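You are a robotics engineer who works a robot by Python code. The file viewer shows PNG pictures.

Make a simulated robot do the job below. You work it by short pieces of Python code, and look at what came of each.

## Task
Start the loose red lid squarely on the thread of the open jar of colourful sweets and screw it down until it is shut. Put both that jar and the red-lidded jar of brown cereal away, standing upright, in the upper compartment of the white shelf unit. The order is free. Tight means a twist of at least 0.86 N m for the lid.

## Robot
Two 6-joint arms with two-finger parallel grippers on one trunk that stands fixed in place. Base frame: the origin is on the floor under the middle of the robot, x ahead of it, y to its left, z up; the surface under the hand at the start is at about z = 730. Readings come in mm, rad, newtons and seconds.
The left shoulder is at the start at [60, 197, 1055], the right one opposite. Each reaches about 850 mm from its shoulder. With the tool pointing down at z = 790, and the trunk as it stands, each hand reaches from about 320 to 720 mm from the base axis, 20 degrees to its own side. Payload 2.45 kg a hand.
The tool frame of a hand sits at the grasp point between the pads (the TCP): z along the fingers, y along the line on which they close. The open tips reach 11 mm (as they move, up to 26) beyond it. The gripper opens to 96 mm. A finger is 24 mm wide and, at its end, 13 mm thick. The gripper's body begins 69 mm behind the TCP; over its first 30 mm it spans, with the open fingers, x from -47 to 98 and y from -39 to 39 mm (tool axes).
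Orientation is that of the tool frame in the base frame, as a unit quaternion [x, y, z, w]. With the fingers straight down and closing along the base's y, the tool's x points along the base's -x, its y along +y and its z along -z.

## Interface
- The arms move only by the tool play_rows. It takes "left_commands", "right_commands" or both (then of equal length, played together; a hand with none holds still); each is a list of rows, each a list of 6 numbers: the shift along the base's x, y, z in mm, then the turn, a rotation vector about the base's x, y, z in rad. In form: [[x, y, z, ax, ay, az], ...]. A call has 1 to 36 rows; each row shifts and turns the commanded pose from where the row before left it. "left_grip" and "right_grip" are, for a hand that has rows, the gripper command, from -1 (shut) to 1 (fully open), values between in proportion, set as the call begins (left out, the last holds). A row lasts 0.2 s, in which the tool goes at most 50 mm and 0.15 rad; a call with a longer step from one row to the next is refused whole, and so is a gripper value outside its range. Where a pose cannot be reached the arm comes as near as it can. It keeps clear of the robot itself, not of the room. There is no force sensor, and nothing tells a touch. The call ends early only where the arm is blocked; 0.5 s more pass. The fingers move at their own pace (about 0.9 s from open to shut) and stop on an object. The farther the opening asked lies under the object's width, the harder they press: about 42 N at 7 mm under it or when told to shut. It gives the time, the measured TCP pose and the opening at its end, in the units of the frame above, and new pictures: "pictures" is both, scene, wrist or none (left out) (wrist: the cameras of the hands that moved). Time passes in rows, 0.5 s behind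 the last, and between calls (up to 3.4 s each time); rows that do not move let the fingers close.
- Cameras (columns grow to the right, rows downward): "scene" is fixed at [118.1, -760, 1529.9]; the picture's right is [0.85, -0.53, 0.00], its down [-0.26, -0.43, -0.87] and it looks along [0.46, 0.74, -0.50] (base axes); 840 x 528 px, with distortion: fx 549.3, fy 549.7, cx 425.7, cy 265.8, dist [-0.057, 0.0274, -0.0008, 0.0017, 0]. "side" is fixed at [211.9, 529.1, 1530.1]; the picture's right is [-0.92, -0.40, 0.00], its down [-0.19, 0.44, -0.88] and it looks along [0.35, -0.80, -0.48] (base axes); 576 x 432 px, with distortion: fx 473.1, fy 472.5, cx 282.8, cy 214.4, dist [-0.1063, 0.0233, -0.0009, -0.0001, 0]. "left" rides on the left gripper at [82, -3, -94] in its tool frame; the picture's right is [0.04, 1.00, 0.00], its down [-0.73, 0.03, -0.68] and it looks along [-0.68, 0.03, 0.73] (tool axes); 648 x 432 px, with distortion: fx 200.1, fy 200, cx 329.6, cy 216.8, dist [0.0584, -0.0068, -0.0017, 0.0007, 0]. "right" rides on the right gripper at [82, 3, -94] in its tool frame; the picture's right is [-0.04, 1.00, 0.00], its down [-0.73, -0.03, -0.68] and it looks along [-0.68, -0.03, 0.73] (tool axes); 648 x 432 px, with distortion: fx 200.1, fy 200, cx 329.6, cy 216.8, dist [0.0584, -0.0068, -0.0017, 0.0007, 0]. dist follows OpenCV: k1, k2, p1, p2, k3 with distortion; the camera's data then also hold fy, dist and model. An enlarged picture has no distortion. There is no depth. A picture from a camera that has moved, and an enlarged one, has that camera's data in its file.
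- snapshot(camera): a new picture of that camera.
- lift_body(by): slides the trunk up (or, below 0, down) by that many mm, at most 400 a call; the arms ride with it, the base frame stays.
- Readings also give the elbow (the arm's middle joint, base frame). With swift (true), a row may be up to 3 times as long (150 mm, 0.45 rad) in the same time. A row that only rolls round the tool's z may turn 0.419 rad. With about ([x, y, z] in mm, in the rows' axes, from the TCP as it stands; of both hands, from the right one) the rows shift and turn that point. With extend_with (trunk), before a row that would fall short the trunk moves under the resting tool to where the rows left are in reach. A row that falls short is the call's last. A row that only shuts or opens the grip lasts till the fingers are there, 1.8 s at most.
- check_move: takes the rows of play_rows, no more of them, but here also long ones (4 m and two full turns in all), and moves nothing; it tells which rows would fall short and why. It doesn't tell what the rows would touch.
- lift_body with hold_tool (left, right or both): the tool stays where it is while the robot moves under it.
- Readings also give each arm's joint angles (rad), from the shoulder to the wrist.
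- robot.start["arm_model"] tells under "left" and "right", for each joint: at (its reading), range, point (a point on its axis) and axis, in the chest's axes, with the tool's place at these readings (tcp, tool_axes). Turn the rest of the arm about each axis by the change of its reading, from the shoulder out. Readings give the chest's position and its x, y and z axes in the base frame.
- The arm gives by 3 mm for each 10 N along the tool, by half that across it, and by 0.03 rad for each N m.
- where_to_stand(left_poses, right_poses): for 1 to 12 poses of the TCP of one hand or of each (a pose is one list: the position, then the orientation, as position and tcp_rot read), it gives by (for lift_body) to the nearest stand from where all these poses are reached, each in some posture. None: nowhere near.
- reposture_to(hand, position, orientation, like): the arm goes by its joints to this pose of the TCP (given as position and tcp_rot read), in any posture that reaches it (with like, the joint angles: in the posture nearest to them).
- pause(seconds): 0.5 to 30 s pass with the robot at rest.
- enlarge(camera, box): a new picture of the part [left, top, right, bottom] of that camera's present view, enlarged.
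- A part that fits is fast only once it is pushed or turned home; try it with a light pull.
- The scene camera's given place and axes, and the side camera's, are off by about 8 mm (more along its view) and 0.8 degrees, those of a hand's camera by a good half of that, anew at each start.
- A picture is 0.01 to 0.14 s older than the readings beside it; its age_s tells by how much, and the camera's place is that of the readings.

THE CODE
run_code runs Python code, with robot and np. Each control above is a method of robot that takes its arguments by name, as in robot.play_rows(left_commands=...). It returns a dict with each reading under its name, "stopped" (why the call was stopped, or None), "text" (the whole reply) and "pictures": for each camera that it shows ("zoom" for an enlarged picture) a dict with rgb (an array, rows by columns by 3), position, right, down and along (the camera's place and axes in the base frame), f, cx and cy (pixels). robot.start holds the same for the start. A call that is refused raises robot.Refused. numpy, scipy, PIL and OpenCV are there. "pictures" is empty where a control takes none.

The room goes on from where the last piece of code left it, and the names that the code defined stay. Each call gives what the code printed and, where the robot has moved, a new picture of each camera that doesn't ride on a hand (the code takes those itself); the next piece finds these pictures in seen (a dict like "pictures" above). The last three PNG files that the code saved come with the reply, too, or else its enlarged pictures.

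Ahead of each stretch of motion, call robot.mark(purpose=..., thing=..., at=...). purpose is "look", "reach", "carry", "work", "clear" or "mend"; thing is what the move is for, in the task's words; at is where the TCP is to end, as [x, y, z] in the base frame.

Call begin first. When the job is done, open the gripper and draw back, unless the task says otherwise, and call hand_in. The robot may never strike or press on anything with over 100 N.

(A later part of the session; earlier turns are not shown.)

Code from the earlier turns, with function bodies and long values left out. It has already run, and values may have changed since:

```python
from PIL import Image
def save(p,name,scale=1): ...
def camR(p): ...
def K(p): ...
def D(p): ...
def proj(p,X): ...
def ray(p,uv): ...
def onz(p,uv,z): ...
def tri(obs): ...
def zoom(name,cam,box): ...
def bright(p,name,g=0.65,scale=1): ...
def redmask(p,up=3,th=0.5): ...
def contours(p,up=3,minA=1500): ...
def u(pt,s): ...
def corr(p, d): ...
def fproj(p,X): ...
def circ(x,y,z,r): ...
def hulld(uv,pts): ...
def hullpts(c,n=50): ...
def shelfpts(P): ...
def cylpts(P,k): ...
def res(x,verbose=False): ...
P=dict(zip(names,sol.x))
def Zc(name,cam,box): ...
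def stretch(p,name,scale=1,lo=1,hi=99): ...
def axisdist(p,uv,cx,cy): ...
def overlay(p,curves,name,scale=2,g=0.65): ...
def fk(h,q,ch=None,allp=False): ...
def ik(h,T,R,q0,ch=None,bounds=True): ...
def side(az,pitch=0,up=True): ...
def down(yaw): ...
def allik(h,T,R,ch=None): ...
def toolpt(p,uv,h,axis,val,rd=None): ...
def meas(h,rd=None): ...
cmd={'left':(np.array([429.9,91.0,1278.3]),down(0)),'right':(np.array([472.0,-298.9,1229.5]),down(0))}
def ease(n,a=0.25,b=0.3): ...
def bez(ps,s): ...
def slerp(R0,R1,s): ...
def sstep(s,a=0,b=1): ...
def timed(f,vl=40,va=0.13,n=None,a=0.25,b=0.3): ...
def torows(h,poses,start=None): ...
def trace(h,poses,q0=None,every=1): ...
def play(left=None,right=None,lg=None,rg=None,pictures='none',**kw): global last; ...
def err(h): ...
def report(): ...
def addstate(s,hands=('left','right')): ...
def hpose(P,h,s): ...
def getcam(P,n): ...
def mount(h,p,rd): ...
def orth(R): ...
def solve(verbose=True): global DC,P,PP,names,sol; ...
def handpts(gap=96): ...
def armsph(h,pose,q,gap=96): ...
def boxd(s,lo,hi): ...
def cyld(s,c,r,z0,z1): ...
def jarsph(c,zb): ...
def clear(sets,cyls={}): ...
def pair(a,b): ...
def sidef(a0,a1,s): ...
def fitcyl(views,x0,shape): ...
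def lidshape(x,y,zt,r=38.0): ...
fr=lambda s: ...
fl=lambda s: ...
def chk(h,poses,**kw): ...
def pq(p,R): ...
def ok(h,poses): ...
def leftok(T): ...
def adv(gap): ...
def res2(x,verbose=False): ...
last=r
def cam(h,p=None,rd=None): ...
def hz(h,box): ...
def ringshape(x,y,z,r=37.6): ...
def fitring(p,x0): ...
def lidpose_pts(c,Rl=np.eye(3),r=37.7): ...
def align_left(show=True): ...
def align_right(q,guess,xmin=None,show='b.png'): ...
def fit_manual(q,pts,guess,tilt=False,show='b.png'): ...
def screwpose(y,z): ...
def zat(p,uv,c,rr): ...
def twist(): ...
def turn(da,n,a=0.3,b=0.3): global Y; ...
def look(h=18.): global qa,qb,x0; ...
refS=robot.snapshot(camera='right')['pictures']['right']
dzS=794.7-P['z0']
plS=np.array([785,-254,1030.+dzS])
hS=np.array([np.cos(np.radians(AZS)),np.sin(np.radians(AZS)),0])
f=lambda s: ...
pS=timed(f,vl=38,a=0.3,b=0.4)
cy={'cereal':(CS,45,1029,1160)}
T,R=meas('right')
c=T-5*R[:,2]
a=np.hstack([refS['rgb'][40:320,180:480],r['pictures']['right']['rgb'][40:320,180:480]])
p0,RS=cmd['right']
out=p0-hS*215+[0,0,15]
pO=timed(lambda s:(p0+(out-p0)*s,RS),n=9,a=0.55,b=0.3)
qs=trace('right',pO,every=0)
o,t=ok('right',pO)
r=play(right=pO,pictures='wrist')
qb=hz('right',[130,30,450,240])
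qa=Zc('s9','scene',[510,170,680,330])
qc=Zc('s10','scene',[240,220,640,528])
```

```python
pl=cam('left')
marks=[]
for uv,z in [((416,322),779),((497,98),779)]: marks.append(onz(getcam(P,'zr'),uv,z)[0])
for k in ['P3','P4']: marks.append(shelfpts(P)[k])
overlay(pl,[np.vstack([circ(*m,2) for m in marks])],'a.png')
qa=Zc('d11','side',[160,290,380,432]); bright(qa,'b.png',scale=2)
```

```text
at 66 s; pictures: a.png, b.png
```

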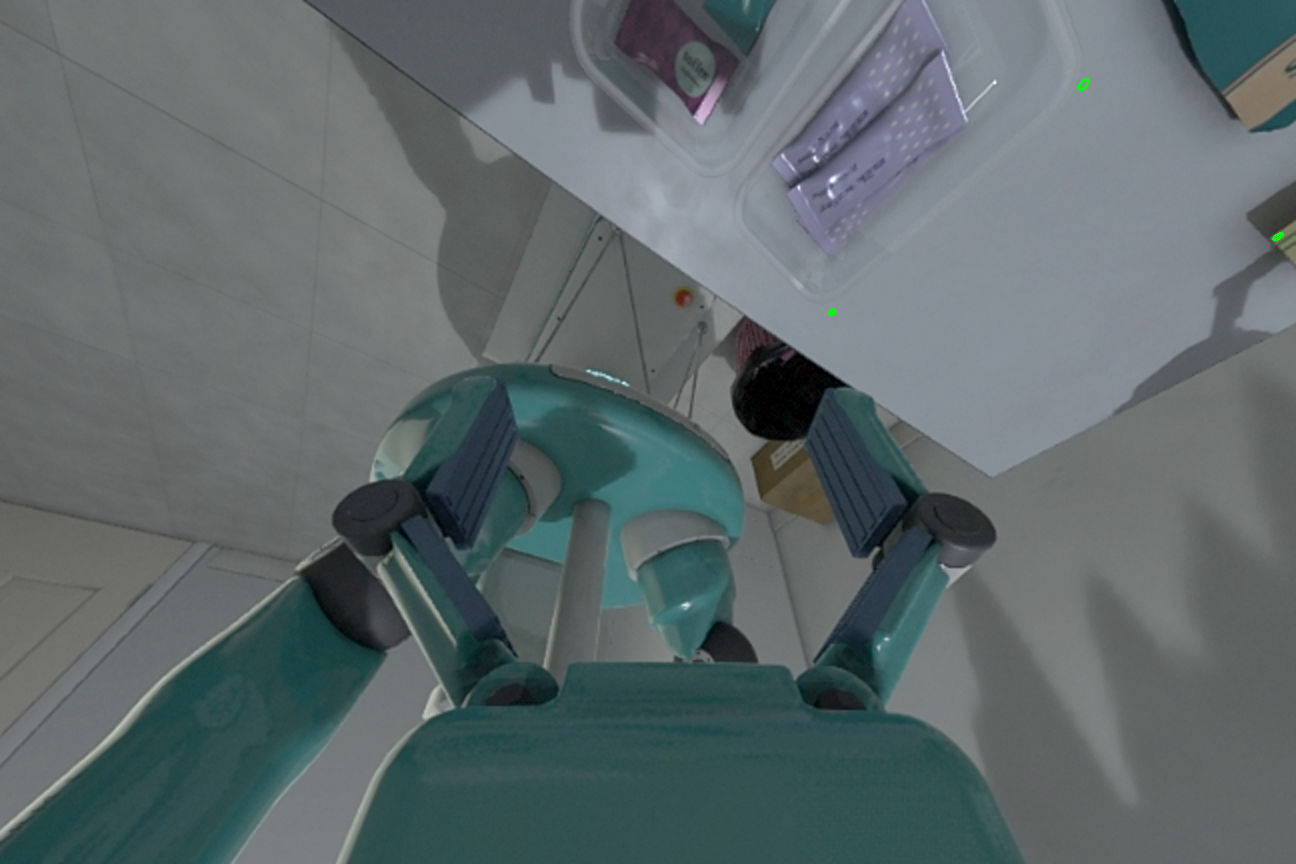

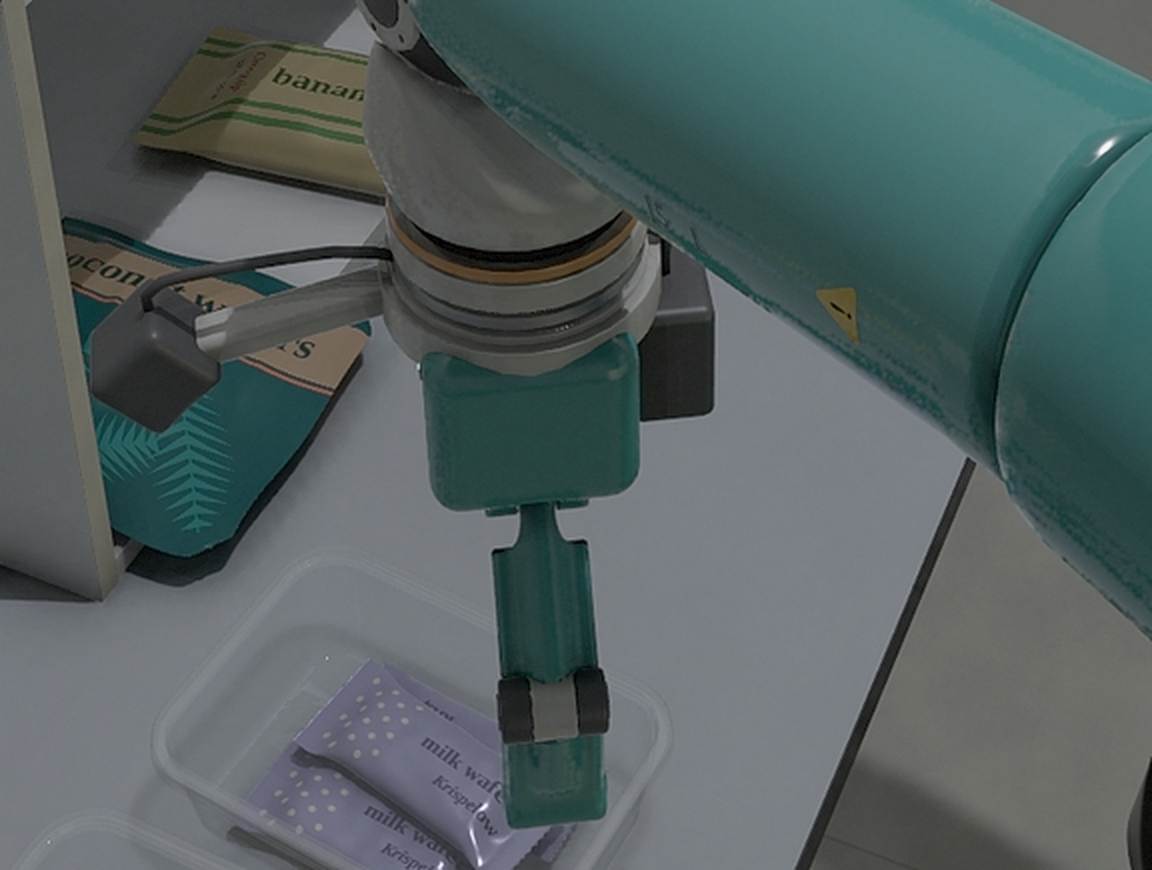

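Request:
hand_in()

```text
Handed in.
```

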